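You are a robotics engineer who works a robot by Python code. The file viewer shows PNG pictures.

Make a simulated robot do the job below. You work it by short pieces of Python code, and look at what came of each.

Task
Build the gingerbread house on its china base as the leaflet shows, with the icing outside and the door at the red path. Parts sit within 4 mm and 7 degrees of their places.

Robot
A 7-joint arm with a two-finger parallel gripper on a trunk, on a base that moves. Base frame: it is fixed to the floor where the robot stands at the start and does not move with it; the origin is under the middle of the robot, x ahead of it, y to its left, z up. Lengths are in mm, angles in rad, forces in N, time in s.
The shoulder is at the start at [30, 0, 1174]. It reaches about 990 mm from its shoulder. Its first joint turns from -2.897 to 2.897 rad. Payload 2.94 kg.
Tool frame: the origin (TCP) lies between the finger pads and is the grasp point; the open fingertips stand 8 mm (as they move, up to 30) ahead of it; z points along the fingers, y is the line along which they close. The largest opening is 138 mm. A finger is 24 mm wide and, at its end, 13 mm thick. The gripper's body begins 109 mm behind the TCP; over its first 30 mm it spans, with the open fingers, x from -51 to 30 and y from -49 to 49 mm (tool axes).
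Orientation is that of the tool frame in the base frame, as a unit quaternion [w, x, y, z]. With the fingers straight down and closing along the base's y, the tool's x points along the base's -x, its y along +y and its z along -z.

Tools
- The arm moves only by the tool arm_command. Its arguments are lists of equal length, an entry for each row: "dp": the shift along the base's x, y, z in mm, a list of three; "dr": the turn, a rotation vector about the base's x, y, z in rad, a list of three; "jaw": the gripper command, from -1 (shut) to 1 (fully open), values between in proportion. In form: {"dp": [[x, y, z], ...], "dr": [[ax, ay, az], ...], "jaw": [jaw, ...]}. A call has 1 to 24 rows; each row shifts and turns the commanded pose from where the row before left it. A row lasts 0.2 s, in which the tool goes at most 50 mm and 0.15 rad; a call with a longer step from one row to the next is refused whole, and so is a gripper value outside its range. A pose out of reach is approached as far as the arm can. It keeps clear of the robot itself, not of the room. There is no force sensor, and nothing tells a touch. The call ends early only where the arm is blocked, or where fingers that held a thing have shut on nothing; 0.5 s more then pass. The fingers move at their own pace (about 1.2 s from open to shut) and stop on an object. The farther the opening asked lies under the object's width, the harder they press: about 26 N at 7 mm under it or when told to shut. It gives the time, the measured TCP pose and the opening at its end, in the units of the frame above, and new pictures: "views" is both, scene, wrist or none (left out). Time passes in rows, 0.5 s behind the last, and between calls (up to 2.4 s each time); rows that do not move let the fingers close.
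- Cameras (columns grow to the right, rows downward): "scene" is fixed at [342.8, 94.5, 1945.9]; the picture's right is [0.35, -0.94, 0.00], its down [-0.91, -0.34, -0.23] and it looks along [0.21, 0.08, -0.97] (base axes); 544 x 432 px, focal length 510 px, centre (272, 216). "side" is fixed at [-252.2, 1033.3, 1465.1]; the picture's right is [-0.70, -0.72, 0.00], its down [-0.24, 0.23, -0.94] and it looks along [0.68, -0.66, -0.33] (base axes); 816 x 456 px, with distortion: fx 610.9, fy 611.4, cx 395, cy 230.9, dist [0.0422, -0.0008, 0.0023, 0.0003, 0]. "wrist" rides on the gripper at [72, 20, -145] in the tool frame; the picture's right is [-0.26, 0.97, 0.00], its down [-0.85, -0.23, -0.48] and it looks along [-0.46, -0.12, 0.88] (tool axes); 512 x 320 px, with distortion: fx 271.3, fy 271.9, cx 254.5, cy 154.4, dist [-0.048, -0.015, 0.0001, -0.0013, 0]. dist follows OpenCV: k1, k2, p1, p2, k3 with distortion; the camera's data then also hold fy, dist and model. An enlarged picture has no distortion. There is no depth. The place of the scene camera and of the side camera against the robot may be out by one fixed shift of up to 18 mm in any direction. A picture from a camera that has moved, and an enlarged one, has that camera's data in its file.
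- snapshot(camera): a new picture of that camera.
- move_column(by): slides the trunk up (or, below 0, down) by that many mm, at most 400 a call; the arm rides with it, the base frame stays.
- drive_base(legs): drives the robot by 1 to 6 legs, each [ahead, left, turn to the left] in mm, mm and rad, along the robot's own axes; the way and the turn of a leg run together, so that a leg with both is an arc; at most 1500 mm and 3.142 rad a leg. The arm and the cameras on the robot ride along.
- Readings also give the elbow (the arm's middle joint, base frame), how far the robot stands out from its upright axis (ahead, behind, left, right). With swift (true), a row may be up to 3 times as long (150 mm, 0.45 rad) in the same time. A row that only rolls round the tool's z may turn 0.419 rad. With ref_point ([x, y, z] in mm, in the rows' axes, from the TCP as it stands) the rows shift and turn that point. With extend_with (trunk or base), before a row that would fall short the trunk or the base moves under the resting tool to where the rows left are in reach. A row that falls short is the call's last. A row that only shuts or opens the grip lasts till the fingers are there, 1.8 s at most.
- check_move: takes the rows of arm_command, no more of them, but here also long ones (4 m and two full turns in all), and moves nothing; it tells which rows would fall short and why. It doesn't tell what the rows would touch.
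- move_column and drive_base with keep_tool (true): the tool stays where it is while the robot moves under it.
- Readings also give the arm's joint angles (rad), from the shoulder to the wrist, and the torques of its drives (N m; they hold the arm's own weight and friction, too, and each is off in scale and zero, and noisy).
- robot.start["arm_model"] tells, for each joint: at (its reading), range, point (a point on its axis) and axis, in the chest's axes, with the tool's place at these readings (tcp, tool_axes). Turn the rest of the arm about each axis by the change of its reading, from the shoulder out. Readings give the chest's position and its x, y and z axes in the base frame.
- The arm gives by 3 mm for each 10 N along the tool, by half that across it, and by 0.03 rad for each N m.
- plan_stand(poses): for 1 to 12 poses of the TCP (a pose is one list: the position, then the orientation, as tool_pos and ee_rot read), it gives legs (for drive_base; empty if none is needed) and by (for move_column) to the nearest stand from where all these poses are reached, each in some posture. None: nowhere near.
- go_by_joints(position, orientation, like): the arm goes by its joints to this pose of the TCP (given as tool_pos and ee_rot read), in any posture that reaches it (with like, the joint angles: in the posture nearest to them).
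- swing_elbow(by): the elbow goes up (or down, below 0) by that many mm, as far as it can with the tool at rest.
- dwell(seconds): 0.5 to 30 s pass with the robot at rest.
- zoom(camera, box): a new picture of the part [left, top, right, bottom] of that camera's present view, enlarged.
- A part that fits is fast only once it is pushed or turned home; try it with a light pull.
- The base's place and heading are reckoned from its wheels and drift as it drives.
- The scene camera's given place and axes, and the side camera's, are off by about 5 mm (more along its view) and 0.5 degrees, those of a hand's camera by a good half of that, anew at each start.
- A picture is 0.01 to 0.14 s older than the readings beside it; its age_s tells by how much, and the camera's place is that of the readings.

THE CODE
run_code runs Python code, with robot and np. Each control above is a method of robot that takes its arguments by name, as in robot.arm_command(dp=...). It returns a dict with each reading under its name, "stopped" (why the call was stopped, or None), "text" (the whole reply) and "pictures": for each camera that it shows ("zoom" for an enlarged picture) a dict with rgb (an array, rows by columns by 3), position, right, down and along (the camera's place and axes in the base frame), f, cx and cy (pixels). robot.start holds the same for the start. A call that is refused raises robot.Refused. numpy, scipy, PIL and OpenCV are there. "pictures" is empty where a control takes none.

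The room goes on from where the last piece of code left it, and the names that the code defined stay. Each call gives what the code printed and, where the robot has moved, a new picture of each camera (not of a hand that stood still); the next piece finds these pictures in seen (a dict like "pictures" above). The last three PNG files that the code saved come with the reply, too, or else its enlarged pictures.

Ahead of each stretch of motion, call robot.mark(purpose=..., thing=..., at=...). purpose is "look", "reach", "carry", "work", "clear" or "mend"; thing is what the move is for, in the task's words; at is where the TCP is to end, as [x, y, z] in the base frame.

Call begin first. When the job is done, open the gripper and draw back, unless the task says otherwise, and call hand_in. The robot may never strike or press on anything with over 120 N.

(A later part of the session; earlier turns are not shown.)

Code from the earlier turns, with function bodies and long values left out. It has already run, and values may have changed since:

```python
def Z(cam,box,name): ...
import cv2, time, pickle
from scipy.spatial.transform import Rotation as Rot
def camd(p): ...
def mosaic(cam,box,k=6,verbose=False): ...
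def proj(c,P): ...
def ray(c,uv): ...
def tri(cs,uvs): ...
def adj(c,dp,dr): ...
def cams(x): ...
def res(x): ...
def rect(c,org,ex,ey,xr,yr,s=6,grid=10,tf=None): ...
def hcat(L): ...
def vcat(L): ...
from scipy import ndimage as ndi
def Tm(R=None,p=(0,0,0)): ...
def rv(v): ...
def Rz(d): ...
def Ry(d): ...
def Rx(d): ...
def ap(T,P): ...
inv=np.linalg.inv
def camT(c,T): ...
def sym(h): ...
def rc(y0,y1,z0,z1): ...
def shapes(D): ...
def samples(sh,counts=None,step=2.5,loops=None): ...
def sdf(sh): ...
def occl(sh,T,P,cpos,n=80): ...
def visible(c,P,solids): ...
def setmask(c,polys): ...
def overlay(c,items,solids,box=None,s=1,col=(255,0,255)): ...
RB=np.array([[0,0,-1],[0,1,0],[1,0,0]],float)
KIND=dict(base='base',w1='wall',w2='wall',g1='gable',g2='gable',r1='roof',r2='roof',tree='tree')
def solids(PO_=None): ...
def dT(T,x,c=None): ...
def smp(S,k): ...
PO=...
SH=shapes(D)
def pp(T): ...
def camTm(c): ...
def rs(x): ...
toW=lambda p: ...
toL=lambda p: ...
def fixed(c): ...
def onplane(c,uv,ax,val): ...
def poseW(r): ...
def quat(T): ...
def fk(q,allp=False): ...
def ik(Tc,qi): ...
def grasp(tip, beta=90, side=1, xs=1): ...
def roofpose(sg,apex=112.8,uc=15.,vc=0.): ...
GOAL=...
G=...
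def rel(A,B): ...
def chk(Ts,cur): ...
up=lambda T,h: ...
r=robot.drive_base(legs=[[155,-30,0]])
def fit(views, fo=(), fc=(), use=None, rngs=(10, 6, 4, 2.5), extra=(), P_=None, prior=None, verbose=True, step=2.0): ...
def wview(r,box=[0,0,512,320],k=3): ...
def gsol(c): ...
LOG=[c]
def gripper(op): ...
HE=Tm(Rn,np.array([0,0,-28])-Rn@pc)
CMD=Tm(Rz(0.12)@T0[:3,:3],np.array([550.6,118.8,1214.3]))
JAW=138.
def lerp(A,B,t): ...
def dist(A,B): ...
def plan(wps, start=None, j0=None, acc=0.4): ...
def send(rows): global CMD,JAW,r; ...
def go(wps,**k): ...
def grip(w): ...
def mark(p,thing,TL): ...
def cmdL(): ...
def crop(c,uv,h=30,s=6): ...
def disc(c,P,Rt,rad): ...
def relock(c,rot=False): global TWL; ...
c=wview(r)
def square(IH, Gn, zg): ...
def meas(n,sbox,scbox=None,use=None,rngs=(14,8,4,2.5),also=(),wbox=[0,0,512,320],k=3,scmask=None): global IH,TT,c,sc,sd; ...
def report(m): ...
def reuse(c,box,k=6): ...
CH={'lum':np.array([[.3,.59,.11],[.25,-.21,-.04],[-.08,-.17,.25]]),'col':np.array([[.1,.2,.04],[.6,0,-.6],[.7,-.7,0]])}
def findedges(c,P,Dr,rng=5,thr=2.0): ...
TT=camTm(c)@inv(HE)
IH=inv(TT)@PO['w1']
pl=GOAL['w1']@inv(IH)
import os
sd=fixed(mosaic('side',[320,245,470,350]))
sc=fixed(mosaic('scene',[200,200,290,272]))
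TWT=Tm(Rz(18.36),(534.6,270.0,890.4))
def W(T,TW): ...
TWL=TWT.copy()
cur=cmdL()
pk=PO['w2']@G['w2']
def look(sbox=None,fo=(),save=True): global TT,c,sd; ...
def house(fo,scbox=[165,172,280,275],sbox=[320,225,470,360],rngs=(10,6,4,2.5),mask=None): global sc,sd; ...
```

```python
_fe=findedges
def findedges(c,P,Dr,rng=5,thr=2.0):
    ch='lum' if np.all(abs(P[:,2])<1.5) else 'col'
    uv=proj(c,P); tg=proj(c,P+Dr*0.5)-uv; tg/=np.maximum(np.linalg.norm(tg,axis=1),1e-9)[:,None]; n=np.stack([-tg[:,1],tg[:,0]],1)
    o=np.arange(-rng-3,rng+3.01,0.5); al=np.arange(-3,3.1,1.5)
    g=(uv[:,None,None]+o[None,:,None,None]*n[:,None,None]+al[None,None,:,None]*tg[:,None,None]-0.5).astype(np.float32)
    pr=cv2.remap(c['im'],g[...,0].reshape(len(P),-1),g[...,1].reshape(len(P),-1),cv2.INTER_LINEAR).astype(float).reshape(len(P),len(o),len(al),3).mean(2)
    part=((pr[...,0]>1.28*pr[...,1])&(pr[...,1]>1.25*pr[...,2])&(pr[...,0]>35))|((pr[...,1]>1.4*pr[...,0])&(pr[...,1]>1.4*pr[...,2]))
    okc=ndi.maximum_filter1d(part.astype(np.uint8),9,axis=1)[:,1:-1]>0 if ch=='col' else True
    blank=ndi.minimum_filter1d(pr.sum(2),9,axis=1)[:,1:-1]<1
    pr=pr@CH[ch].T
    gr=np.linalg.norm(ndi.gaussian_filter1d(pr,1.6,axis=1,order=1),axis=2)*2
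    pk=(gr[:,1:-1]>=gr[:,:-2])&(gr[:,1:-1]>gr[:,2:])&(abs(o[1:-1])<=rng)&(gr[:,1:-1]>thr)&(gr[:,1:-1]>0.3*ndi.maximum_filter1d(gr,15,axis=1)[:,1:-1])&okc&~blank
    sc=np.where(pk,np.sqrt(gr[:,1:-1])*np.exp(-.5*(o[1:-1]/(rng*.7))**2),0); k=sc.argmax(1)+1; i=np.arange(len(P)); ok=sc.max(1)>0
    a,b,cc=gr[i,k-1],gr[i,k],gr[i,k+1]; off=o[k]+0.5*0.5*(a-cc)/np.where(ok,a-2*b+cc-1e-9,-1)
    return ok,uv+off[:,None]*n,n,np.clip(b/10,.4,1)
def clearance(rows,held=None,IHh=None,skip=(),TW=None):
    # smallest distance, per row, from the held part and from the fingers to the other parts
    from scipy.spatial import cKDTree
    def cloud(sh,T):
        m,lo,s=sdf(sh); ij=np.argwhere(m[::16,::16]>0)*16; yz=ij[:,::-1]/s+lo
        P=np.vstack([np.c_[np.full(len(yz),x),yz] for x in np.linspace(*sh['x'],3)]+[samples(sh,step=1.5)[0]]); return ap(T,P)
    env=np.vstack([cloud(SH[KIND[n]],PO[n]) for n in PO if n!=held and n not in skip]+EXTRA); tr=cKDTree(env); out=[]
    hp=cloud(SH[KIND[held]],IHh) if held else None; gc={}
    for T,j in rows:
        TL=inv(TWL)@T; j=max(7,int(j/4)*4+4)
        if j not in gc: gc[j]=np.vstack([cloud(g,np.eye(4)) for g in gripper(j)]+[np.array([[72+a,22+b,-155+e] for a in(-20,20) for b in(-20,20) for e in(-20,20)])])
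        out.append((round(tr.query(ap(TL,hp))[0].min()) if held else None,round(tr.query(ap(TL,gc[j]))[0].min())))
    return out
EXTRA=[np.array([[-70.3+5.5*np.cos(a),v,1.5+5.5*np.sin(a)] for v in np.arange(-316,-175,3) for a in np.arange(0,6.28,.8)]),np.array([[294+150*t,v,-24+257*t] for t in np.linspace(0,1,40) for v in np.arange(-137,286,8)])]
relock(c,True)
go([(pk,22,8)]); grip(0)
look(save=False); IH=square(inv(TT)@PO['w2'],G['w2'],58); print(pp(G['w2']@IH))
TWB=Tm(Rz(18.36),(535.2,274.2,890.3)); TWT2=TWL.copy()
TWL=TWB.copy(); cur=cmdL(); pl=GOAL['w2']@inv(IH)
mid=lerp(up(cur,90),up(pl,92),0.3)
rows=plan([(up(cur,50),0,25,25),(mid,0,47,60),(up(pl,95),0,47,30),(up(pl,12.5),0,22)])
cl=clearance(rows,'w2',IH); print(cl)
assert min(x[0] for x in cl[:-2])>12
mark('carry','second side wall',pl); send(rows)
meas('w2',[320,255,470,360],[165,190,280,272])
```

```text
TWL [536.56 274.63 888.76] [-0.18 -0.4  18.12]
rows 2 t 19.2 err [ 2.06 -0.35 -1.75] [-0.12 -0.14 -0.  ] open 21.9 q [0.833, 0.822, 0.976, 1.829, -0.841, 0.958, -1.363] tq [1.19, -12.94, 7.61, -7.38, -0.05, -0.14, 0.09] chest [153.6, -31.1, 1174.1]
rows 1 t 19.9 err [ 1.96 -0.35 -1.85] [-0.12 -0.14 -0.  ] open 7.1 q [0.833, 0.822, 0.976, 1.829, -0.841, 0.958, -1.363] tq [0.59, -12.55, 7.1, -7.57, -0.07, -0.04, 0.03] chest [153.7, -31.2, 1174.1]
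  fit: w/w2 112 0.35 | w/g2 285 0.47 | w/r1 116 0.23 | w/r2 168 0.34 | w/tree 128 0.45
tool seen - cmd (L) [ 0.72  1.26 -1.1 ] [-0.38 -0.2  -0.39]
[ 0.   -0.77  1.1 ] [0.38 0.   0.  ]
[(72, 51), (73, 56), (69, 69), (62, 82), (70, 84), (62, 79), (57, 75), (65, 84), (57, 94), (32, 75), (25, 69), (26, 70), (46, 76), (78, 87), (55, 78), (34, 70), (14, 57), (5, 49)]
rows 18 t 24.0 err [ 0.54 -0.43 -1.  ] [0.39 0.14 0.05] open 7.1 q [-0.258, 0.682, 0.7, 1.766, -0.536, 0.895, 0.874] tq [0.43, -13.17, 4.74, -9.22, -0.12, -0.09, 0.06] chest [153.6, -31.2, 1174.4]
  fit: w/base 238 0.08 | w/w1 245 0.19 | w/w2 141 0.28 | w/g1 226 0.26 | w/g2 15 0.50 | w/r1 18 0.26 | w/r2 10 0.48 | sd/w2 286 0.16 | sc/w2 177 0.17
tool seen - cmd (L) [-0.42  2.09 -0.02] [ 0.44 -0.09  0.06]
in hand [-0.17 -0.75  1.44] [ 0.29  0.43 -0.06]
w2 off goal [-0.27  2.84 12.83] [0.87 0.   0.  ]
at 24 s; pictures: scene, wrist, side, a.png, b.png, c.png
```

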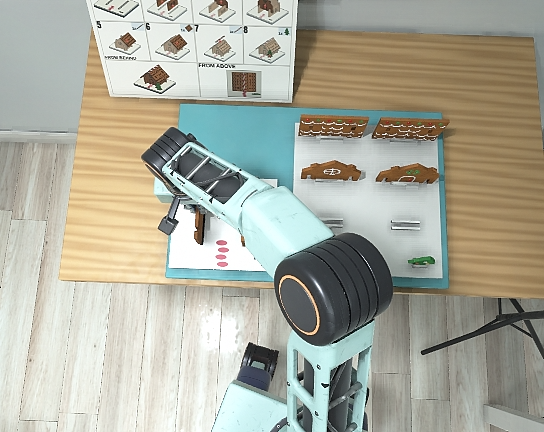

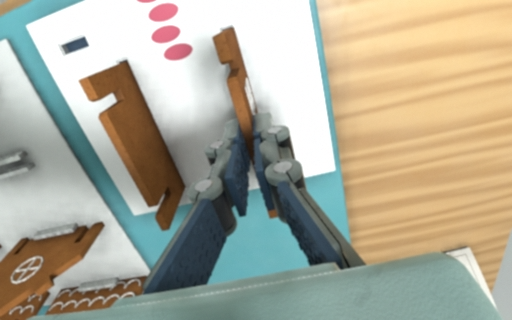

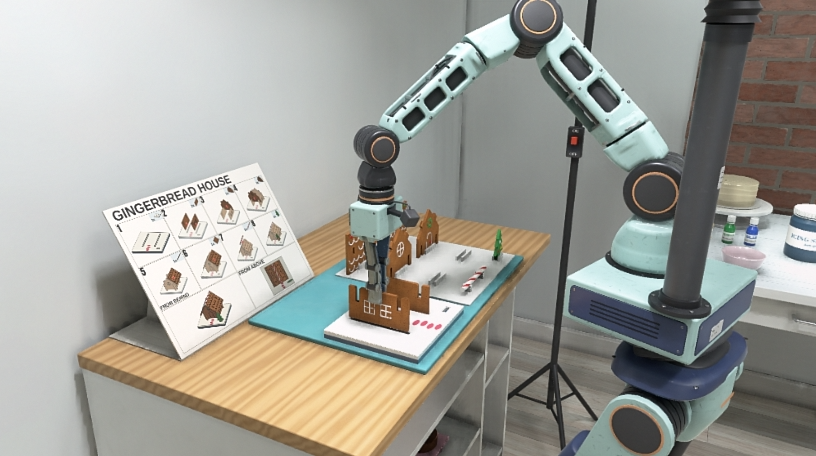

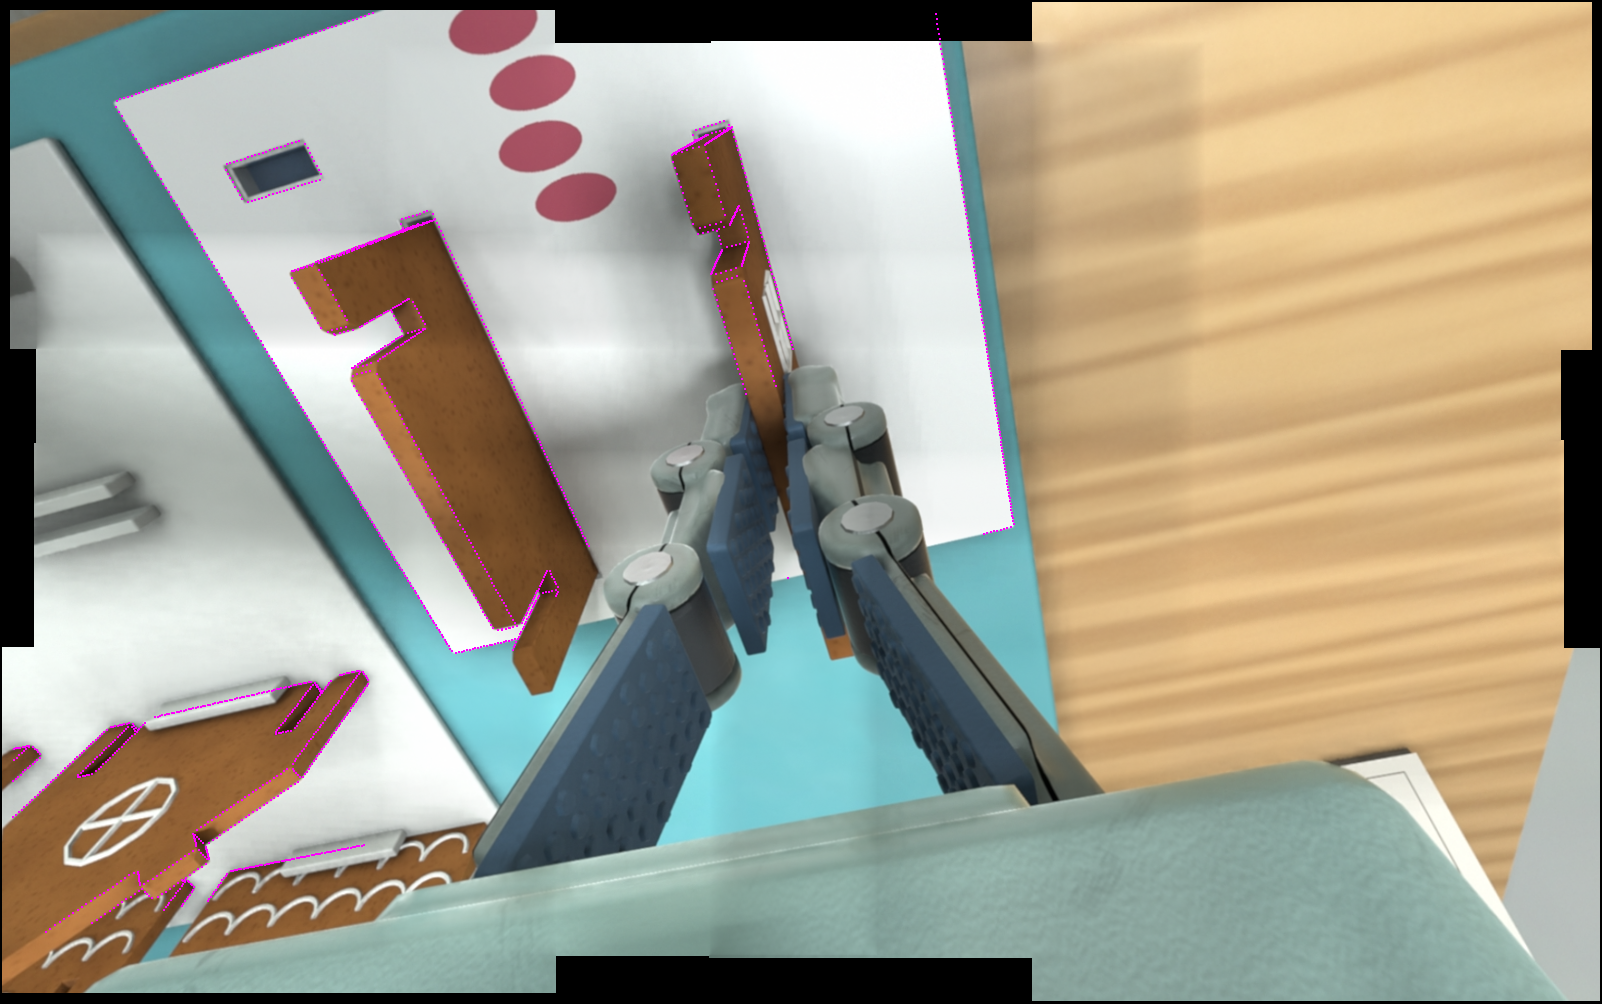

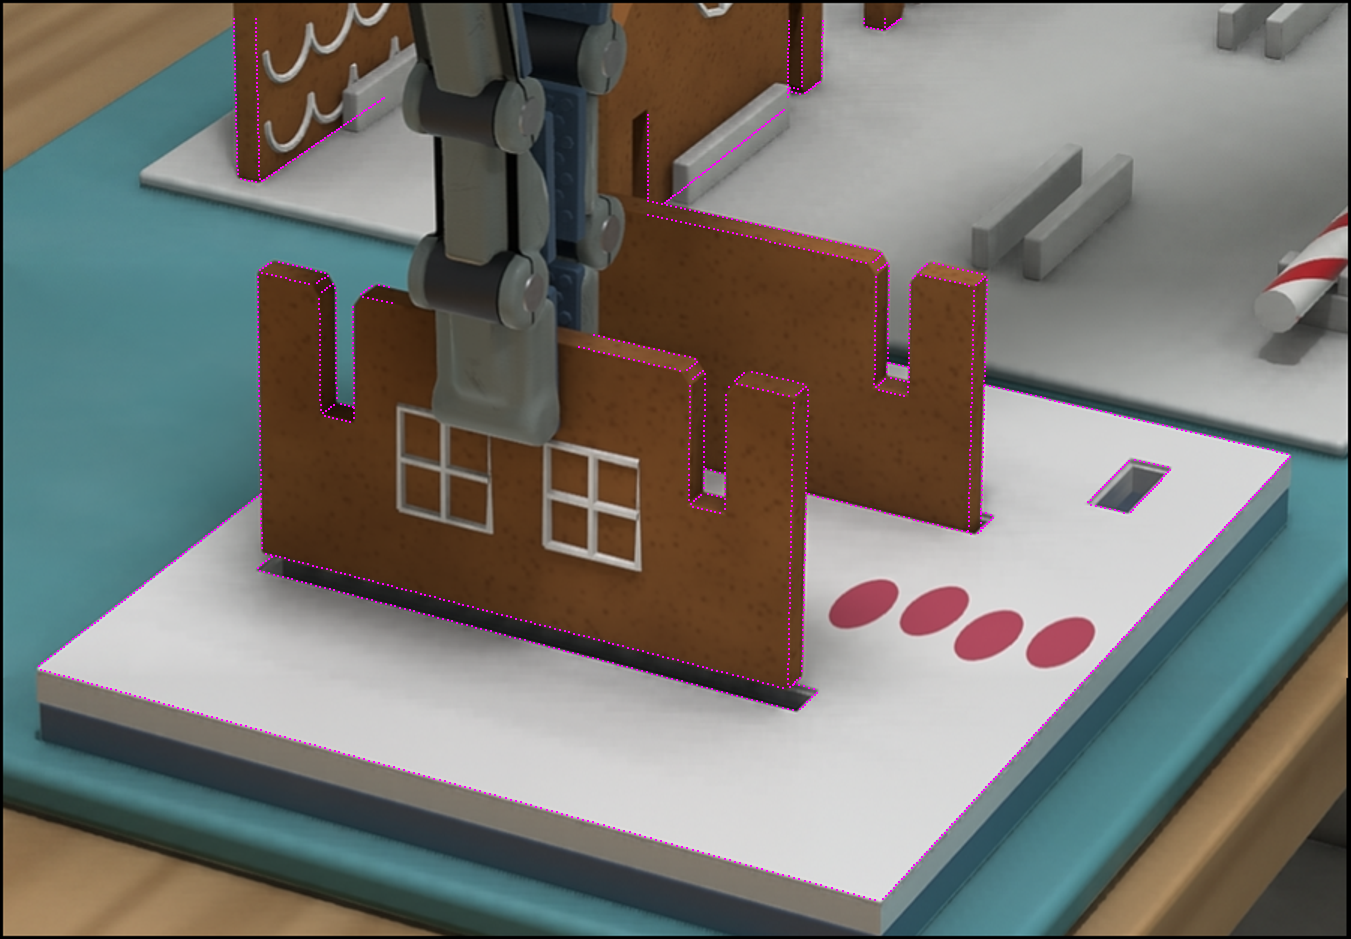

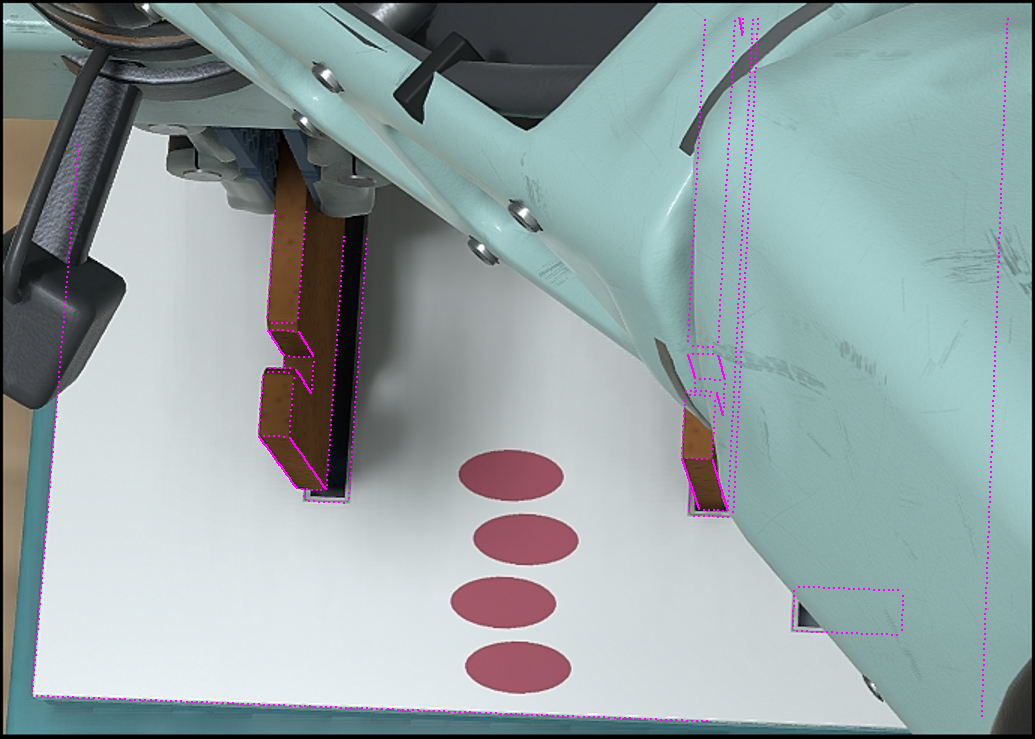

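```python
def keep(fs):
    for f in 'abc':
        if f not in fs and os.path.exists(f+'.png'): os.remove(f+'.png')
relock(c,True); pl=GOAL['w2']@inv(IH)
go([(up(pl,10.3),0,3,1),(up(pl,8.2),0,2)])
meas('w2',[320,255,470,360],[165,190,280,272]); keep('c')
```

```text
TWL [536.27 271.72 890.71] [-0.45  0.02 18.3 ]
rows 3 t 25.0 err [ 0.64 -0.16  1.01] [0.12 0.01 0.06] open 7.1 q [-0.276, 0.689, 0.686, 1.759, -0.548, 0.904, 0.887] tq [0.23, -12.95, 4.53, -8.86, -0.13, -0.09, 0.1] chest [153.7, -31.2, 1174.4]
  fit: w/base 233 0.06 | w/w1 244 0.23 | w/w2 137 0.22 | w/g1 228 0.26 | w/g2 17 0.64 | w/r1 19 0.12 | w/r2 12 0.53 | sd/w2 272 0.10 | sc/w2 175 0.15
tool seen - cmd (L) [0.99 0.29 0.76] [-0.12  0.   -0.02]
in hand [-0.16 -0.68  1.62] [ 0.32  0.39 -0.06]
w2 off goal [1.06 0.12 9.15] [-0.15 -0.03 -0.02]
at 25 s; pictures: scene, wrist, side, c.png
```

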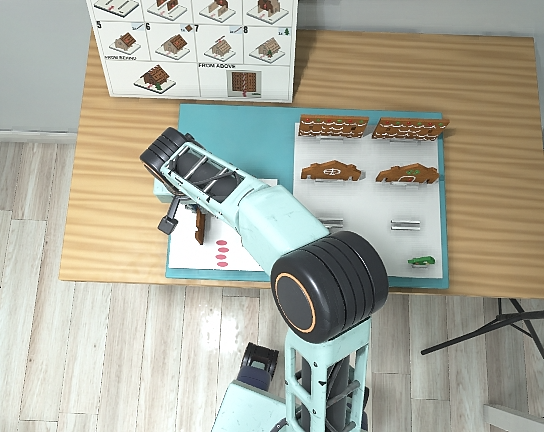

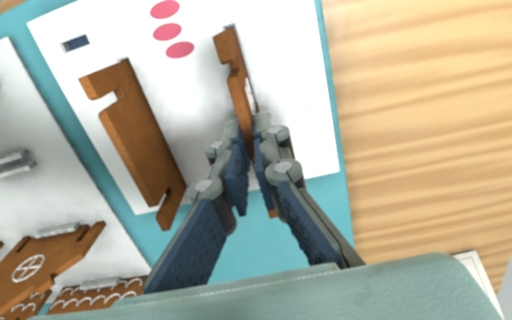

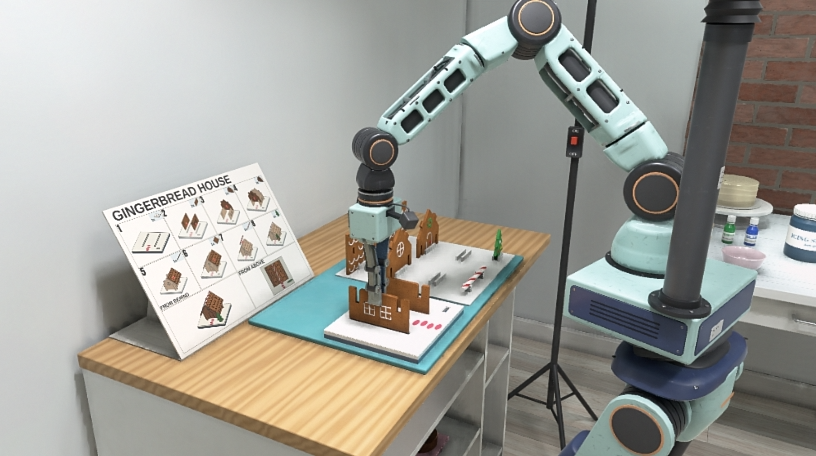

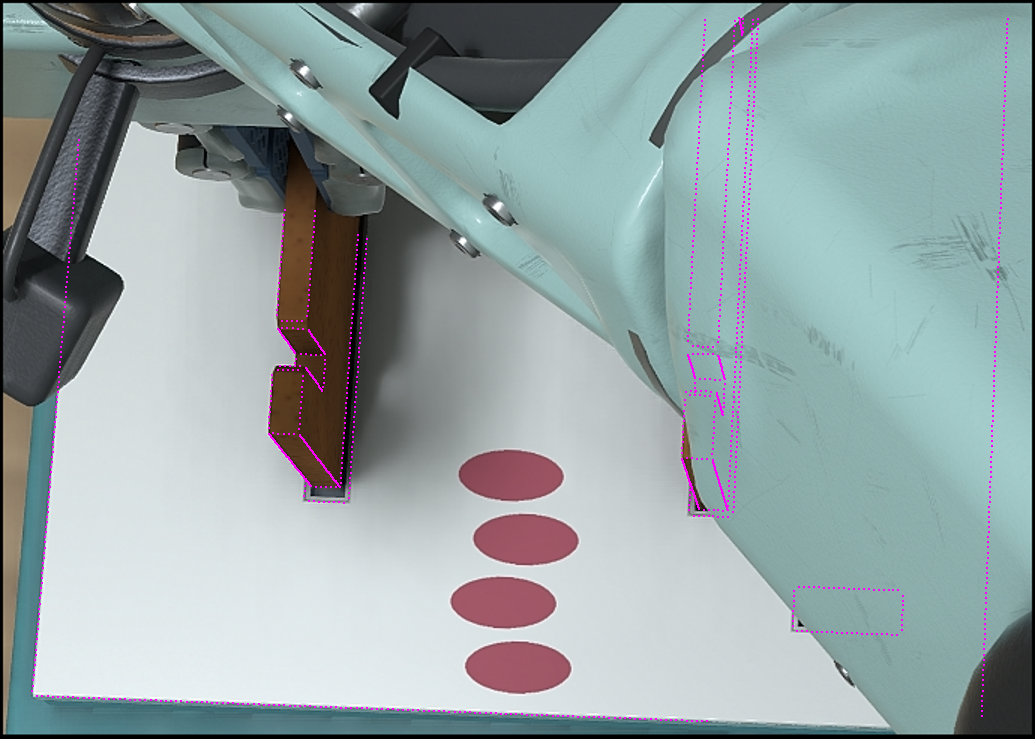

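```python
relock(c,True); pl=Tm(p=(0.15,0,0))@GOAL['w2']@inv(IH)
go([(up(pl,8.0),0,1.5,.4),(up(pl,5),0,2,1),(up(pl,-1.0),0,3)])
meas('w2',[320,255,470,360],[165,190,280,272]); keep('b')
```

```text
TWL [535.39 271.28 889.85] [-0.33  0.04 18.32]
rows 5 t 26.2 err [1.16 2.38 0.65] [-0.13 -0.09  0.04] open 6.7 q [-0.286, 0.705, 0.674, 1.761, -0.559, 0.887, 0.894] tq [-0.11, -12.77, 3.72, -7.37, -0.27, -0.47, 0.0] chest [153.5, -31.4, 1174.5]
  fit: w/base 232 0.06 | w/w1 237 0.25 | w/w2 133 0.22 | w/g1 202 0.23 | w/g2 9 0.61 | w/r1 17 0.21 | w/r2 6 0.41 | sd/w2 211 0.19 | sc/w2 136 0.20
tool seen - cmd (L) [0.53 0.85 0.94] [-0.19  0.03 -0.  ]
in hand [ 0.29 -0.68  1.66] [ 0.29 -0.03 -0.04]
w2 off goal [ 0.63  0.15 -0.02] [-0.61  0.06  0.01]
at 26 s; pictures: scene, wrist, side, b.png
```

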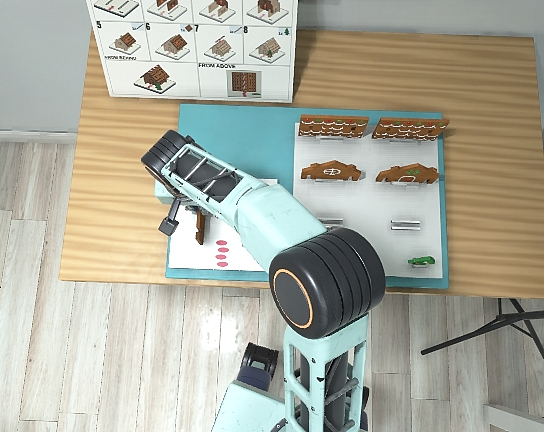

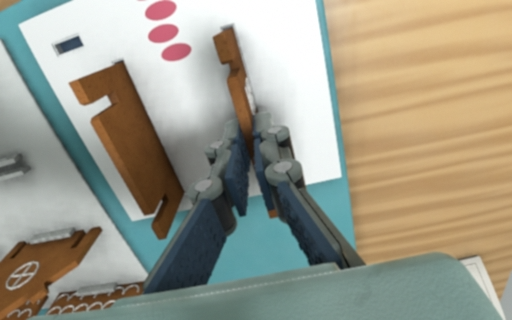

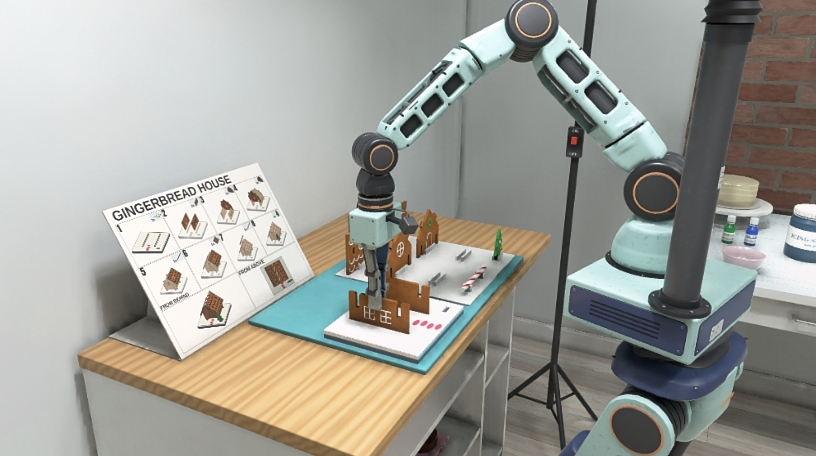

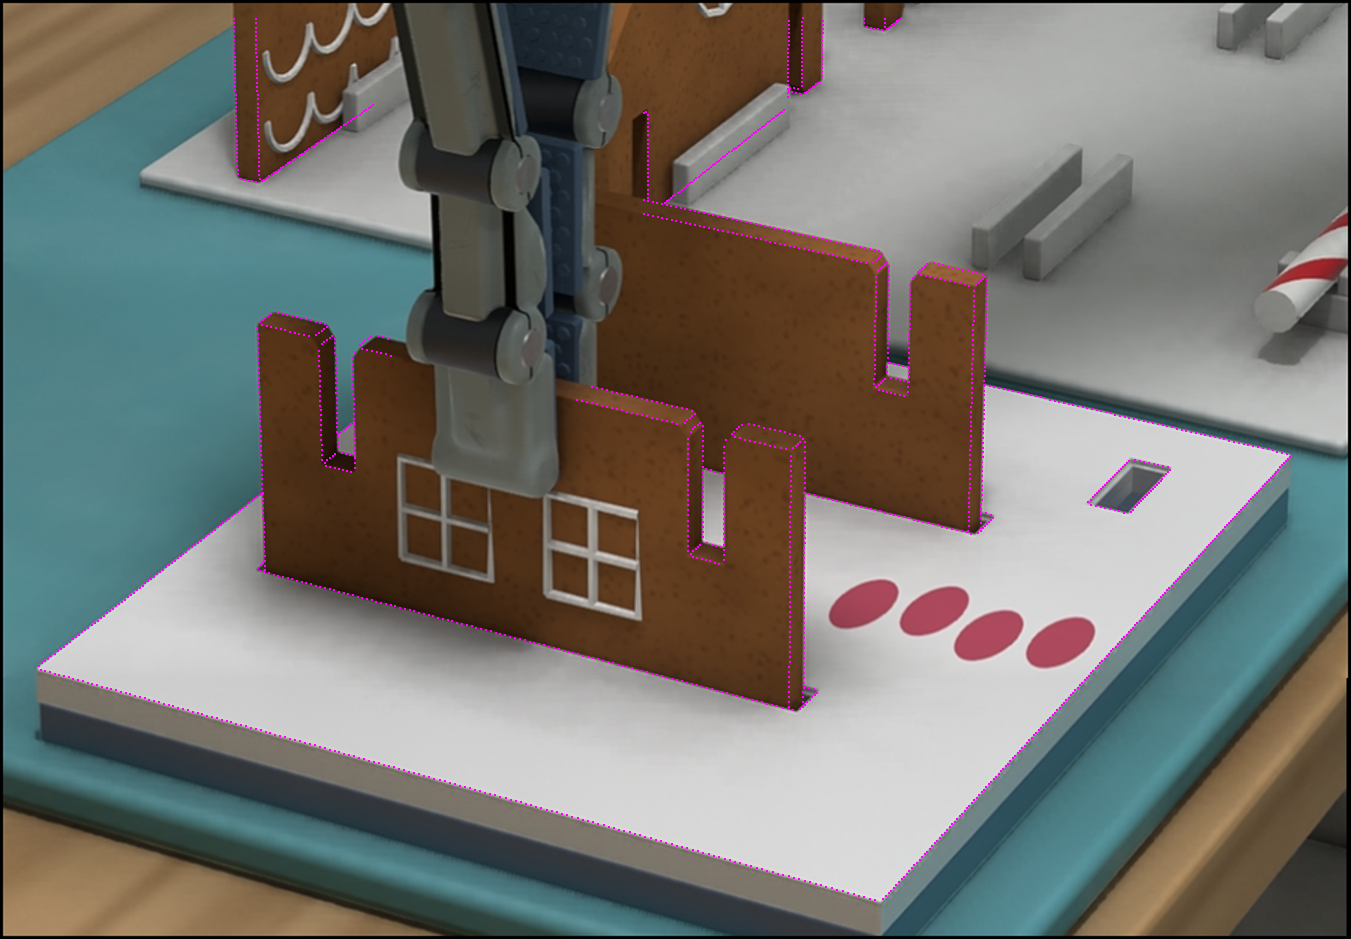

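```python
cur=cmdL()
mark('clear','second side wall',up(cur,50)); grip(26)
TWT=Tm(Rz(18.36),(535.4,272.5,890.2)); TWL=TWT.copy(); cur=cmdL()
G['g1']=grasp((0,0,83),xs=1)
pk=PO['g1']@G['g1']
rows=plan([(up(cur,70),28,25,30),(up(pk,66),30,47,25),(up(pk,9),28,20)])
cl=clearance(rows); print(cl); assert min(x[1] for x in cl)>7
mark('reach','window gable',pk); send(rows)
look(); house(['w1','w2','base']); PO['base']=Tm(RB)
```

```text
rows 1 t 27.0 err [ 0.86  1.38 -0.35] [-0.13 -0.09  0.04] open 26.0 q [-0.286, 0.707, 0.674, 1.763, -0.56, 0.885, 0.895] tq [0.9, -13.88, 5.1, -8.48, -0.03, 0.04, 0.02] chest [153.7, -31.2, 1174.4]
[(None, 8), (None, 10), (None, 32), (None, 46), (None, 49), (None, 52), (None, 54), (None, 57), (None, 63), (None, 70), (None, 56), (None, 48), (None, 34), (None, 29), (None, 13), (None, 12), (None, 12)]
rows 17 t 30.8 err [-0.24 -0.24 -0.02] [ 0.07  0.01 -0.11] open 29.0 q [0.003, 0.644, 0.333, 1.573, -0.239, 0.962, 1.658] tq [0.42, -15.19, 2.11, -9.66, -0.14, -0.14, 0.05] chest [153.6, -31.2, 1174.4]
  fit: w/base 85 0.11 | w/g1 252 0.24 | w/g2 53 0.19 | w/r1 242 0.11 | w/r2 155 0.24
tool seen - cmd (L) [1.3  1.04 0.21] [ 0.01 -0.14 -0.11]
  fit: sd/w1 289 0.22 | sd/w2 283 0.19 | sd/base 310 0.09 | sc/w1 329 0.10 | sc/w2 320 0.11 | sc/base 420 0.07
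w1 off goal [ 0.6  -0.15 -0.18] [-0.11  0.   -0.05]
w2 off goal [ 0.6   0.51 -0.11] [-0.08  0.04  0.04]
base off goal [ 0.06 -0.01 -0.1 ] [-0.04  0.01  0.  ]
at 31 s; pictures: scene, wrist, side, a.png, b.png
```

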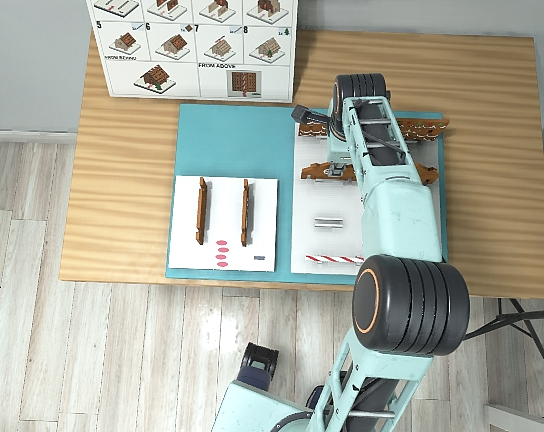

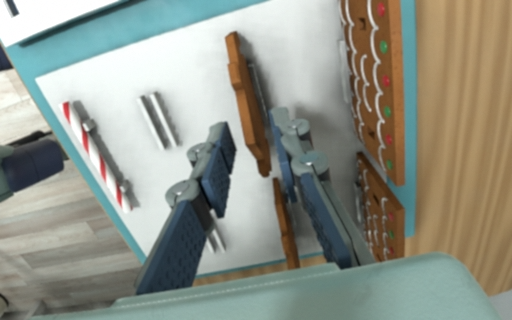

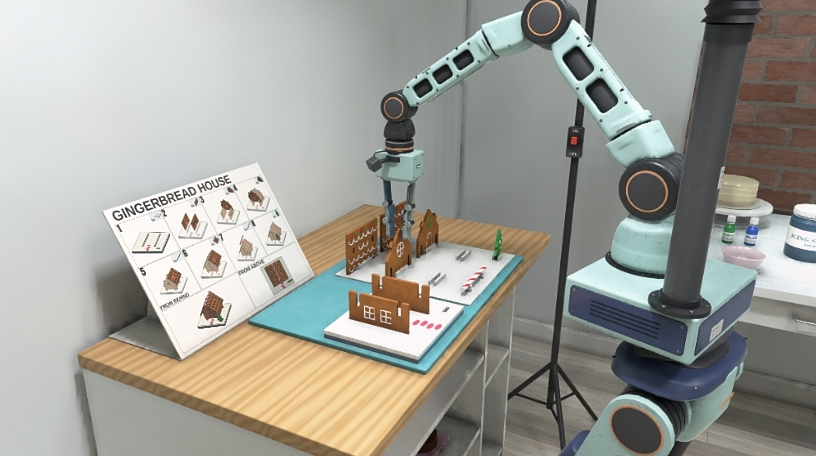

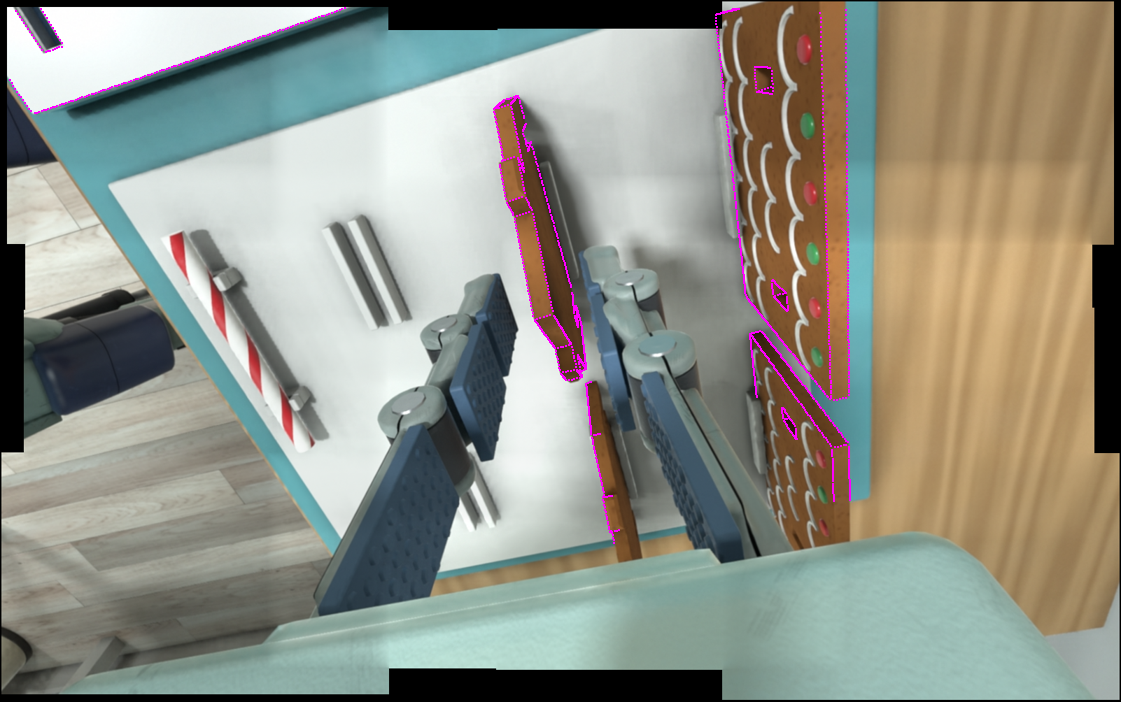

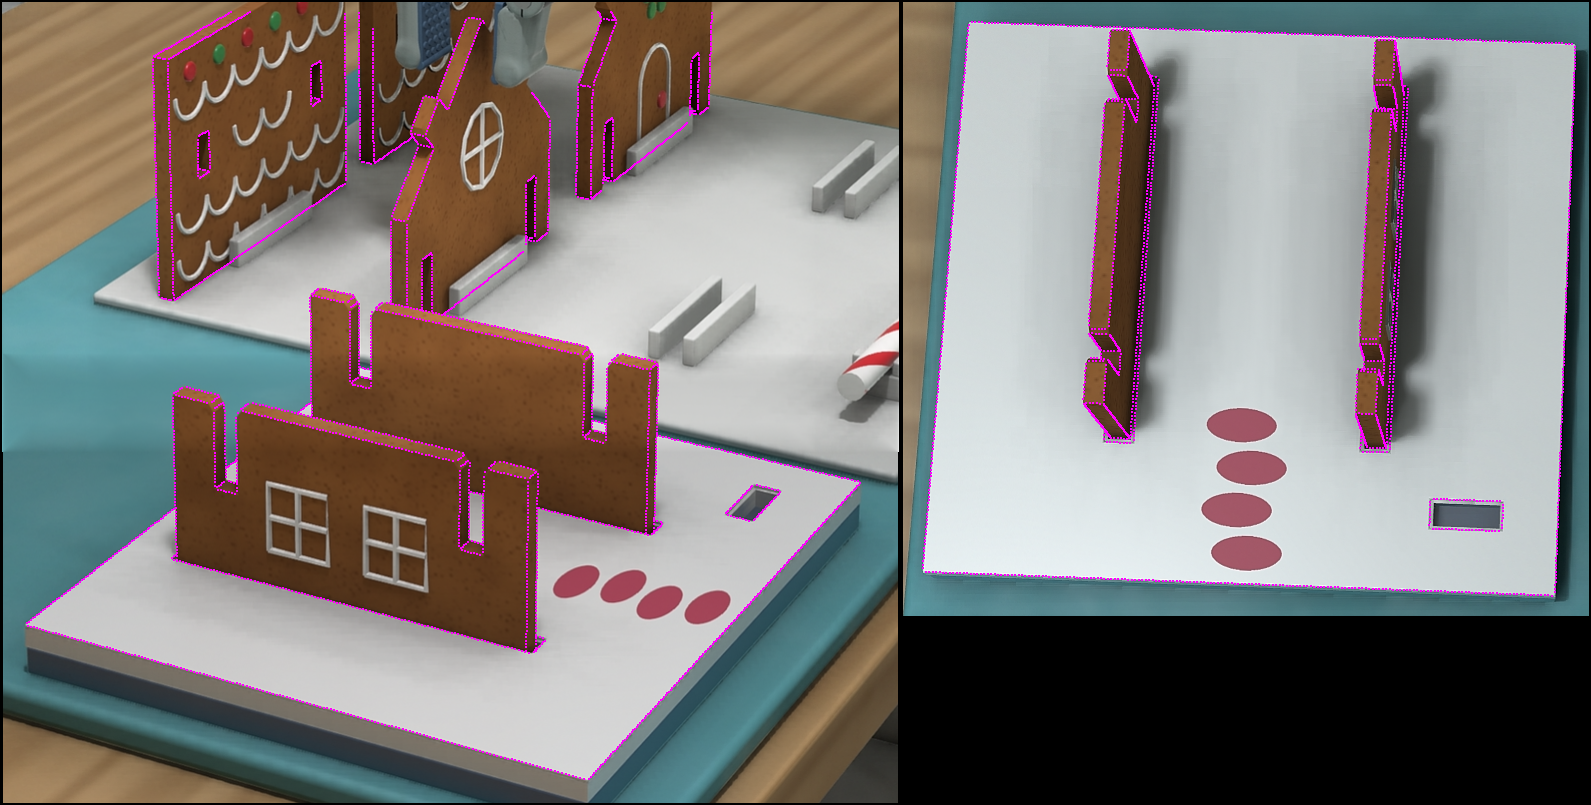

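```python
def square(IH,Gn):
    E=Gn@IH; rx=Rot.from_matrix(E[:3,:3]).as_rotvec()[0]; H=inv(Gn)@Tm(rv([rx,0,0]),(0,E[1,3],E[2,3]))
    return dT(H,np.r_[0,0,0,-np.radians(.45),0,0],np.array([0,0,45.]))
print(pp(G['w1']@square(inv(G['w1']),G['w1'])))
relock(c)
go([(pk,22,8)]); grip(0)
def gripped(n,sbox):
    global c,sd,TT,IH
    c=wview(r); c['CMD']=CMD; T=cmdL()@HE; c['pos']=T[:3,3]; c['R']=T[:3,:3].T
    fit({'w':c},fc=['w'],extra=gsol(c),rngs=(15,8),verbose=False); sd=fixed(mosaic('side',sbox))
    PO.update(fit({'w':c,'sd':sd},fo=[n],fc=['w'],extra=gsol(c),rngs=(8,4,2.5))); LOG.append(c); TT=camTm(c)@inv(HE)
    print(n,pp(PO[n]),'in hand',pp(G[n]@inv(TT)@PO[n])); IH=square(inv(TT)@PO[n],G[n])
    assert 4<r['opening']<11
gripped('g1',[350,215,486,290])
GOAL['g1']=Tm(Rz(180),(60.6,0.28,0)); GOAL['g2']=Tm(Rz(0),(-29.4,0.28,0))
TWB=Tm(Rz(18.36),(535.4,272.5,890.2)); TWL=TWB.copy(); cur=cmdL(); pl=GOAL['g1']@inv(IH)
def yawed(T,d,p): return Tm(Rz(d)@T[:3,:3],p)
p0=cur[:3,3]; p1=pl[:3,3]
rows=plan([(up(cur,28),0,20,10),(yawed(cur,75,p0*.8+p1*.2+[0,0,92]),0,47,30),(up(pl,84),0,47,14),(up(pl,65),0,15)],acc=.5)
cl=clearance(rows,'g1',IH); print(len(rows),cl); assert min(x[0] for x in cl[:-2])>12
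mark('carry','window gable',pl)
def send(rows):
    global CMD,JAW,r
    k=len(rows)%24 if len(rows)>24 else 0
    for ch in ([rows[:k]] if k else [])+[rows[i:i+24] for i in range(k,len(rows),24)]:
        dp=[];dr=[];jw=[];cur=CMD
        for T,j in ch:
            a,b=rel(cur,T); dp.append(a); dr.append(b); jw.append(float(np.clip(j/69-1,-1,1))); cur=T
        r=robot.arm_command(dp=dp,dr=dr,jaw=jw); CMD=cur; JAW=ch[-1][1]
        if r['stopped']: print('STOPPED',r['text']); raise RuntimeError('stopped')
    e=rel(CMD,poseW(r)); print('rows',len(rows),'t',r['t'],'err',np.array(e[0]),np.degrees(e[1]),'open',r['opening'],'q',r['joint angles'],'tq',r['joint torques'],'chest',r['chest position'])
    return r
send(rows)
meas('g1',[320,215,460,350],[165,160,280,250])
```

```text
[0.25 0.   0.  ] [-0.   -0.45  0.  ]
TWL [534.43 271.08 889.99] [ 0.    0.   18.36]
rows 2 t 31.5 err [ 1.03  0.08 -1.21] [ 0.07  0.01 -0.11] open 21.8 q [0.003, 0.653, 0.328, 1.588, -0.243, 0.937, 1.658] tq [1.15, -15.12, 2.05, -9.61, -0.1, -0.14, 0.08] chest [153.7, -31.3, 1174.4]
rows 1 t 32.3 err [ 1.03 -0.02 -1.11] [ 0.04  0.17 -0.11] open 7.1 q [0.003, 0.653, 0.326, 1.588, -0.243, 0.937, 1.658] tq [0.53, -14.57, 2.38, -10.35, -0.03, -0.02, 0.03] chest [153.6, -31.2, 1174.4]
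  fit: w/base 75 0.06 | w/g1 141 0.14 | w/r1 229 0.15 | w/r2 133 0.16 | sd/g1 219 0.09
g1 [ 110.24 -223.24  -12.86] [ 0.01 -0.57  0.04] in hand [0.52 0.27 0.43] [ 0.01 -0.45  0.09]
26 [(40, 74), (41, 78), (46, 79), (53, 81), (57, 83), (61, 86), (60, 91), (55, 95), (52, 101), (49, 106), (49, 112), (49, 118), (51, 123), (57, 124), (70, 119), (63, 112), (49, 107), (35, 105), (26, 104), (23, 104), (24, 104), (24, 104), (24, 105), (23, 106), (15, 99), (7, 90)]
rows 26 t 38.4 err [ 0.49  1.22 -0.77] [-0.1   0.1  -0.13] open 7.1 q [0.038, 0.733, 1.072, 1.592, -0.677, 1.225, -0.728] tq [0.23, -12.41, 7.27, -9.86, -0.16, -0.12, 0.05] chest [153.6, -31.3, 1173.9]
  fit: w/base 210 0.09 | w/w1 255 0.23 | w/w2 149 0.44 | w/g1 126 0.13 | sd/g1 268 0.13 | sc/g1 234 0.15
tool seen - cmd (L) [ 1.33 -0.   -0.37] [ 0.03  0.18 -0.05]
in hand [0.22 0.27 0.44] [-0.01 -0.23 -0.02]
g1 off goal [ 1.28  0.06 64.63] [ 0.05 -0.04 -0.07]
at 38 s; pictures: scene, wrist, side, a.png, b.png, c.png
```

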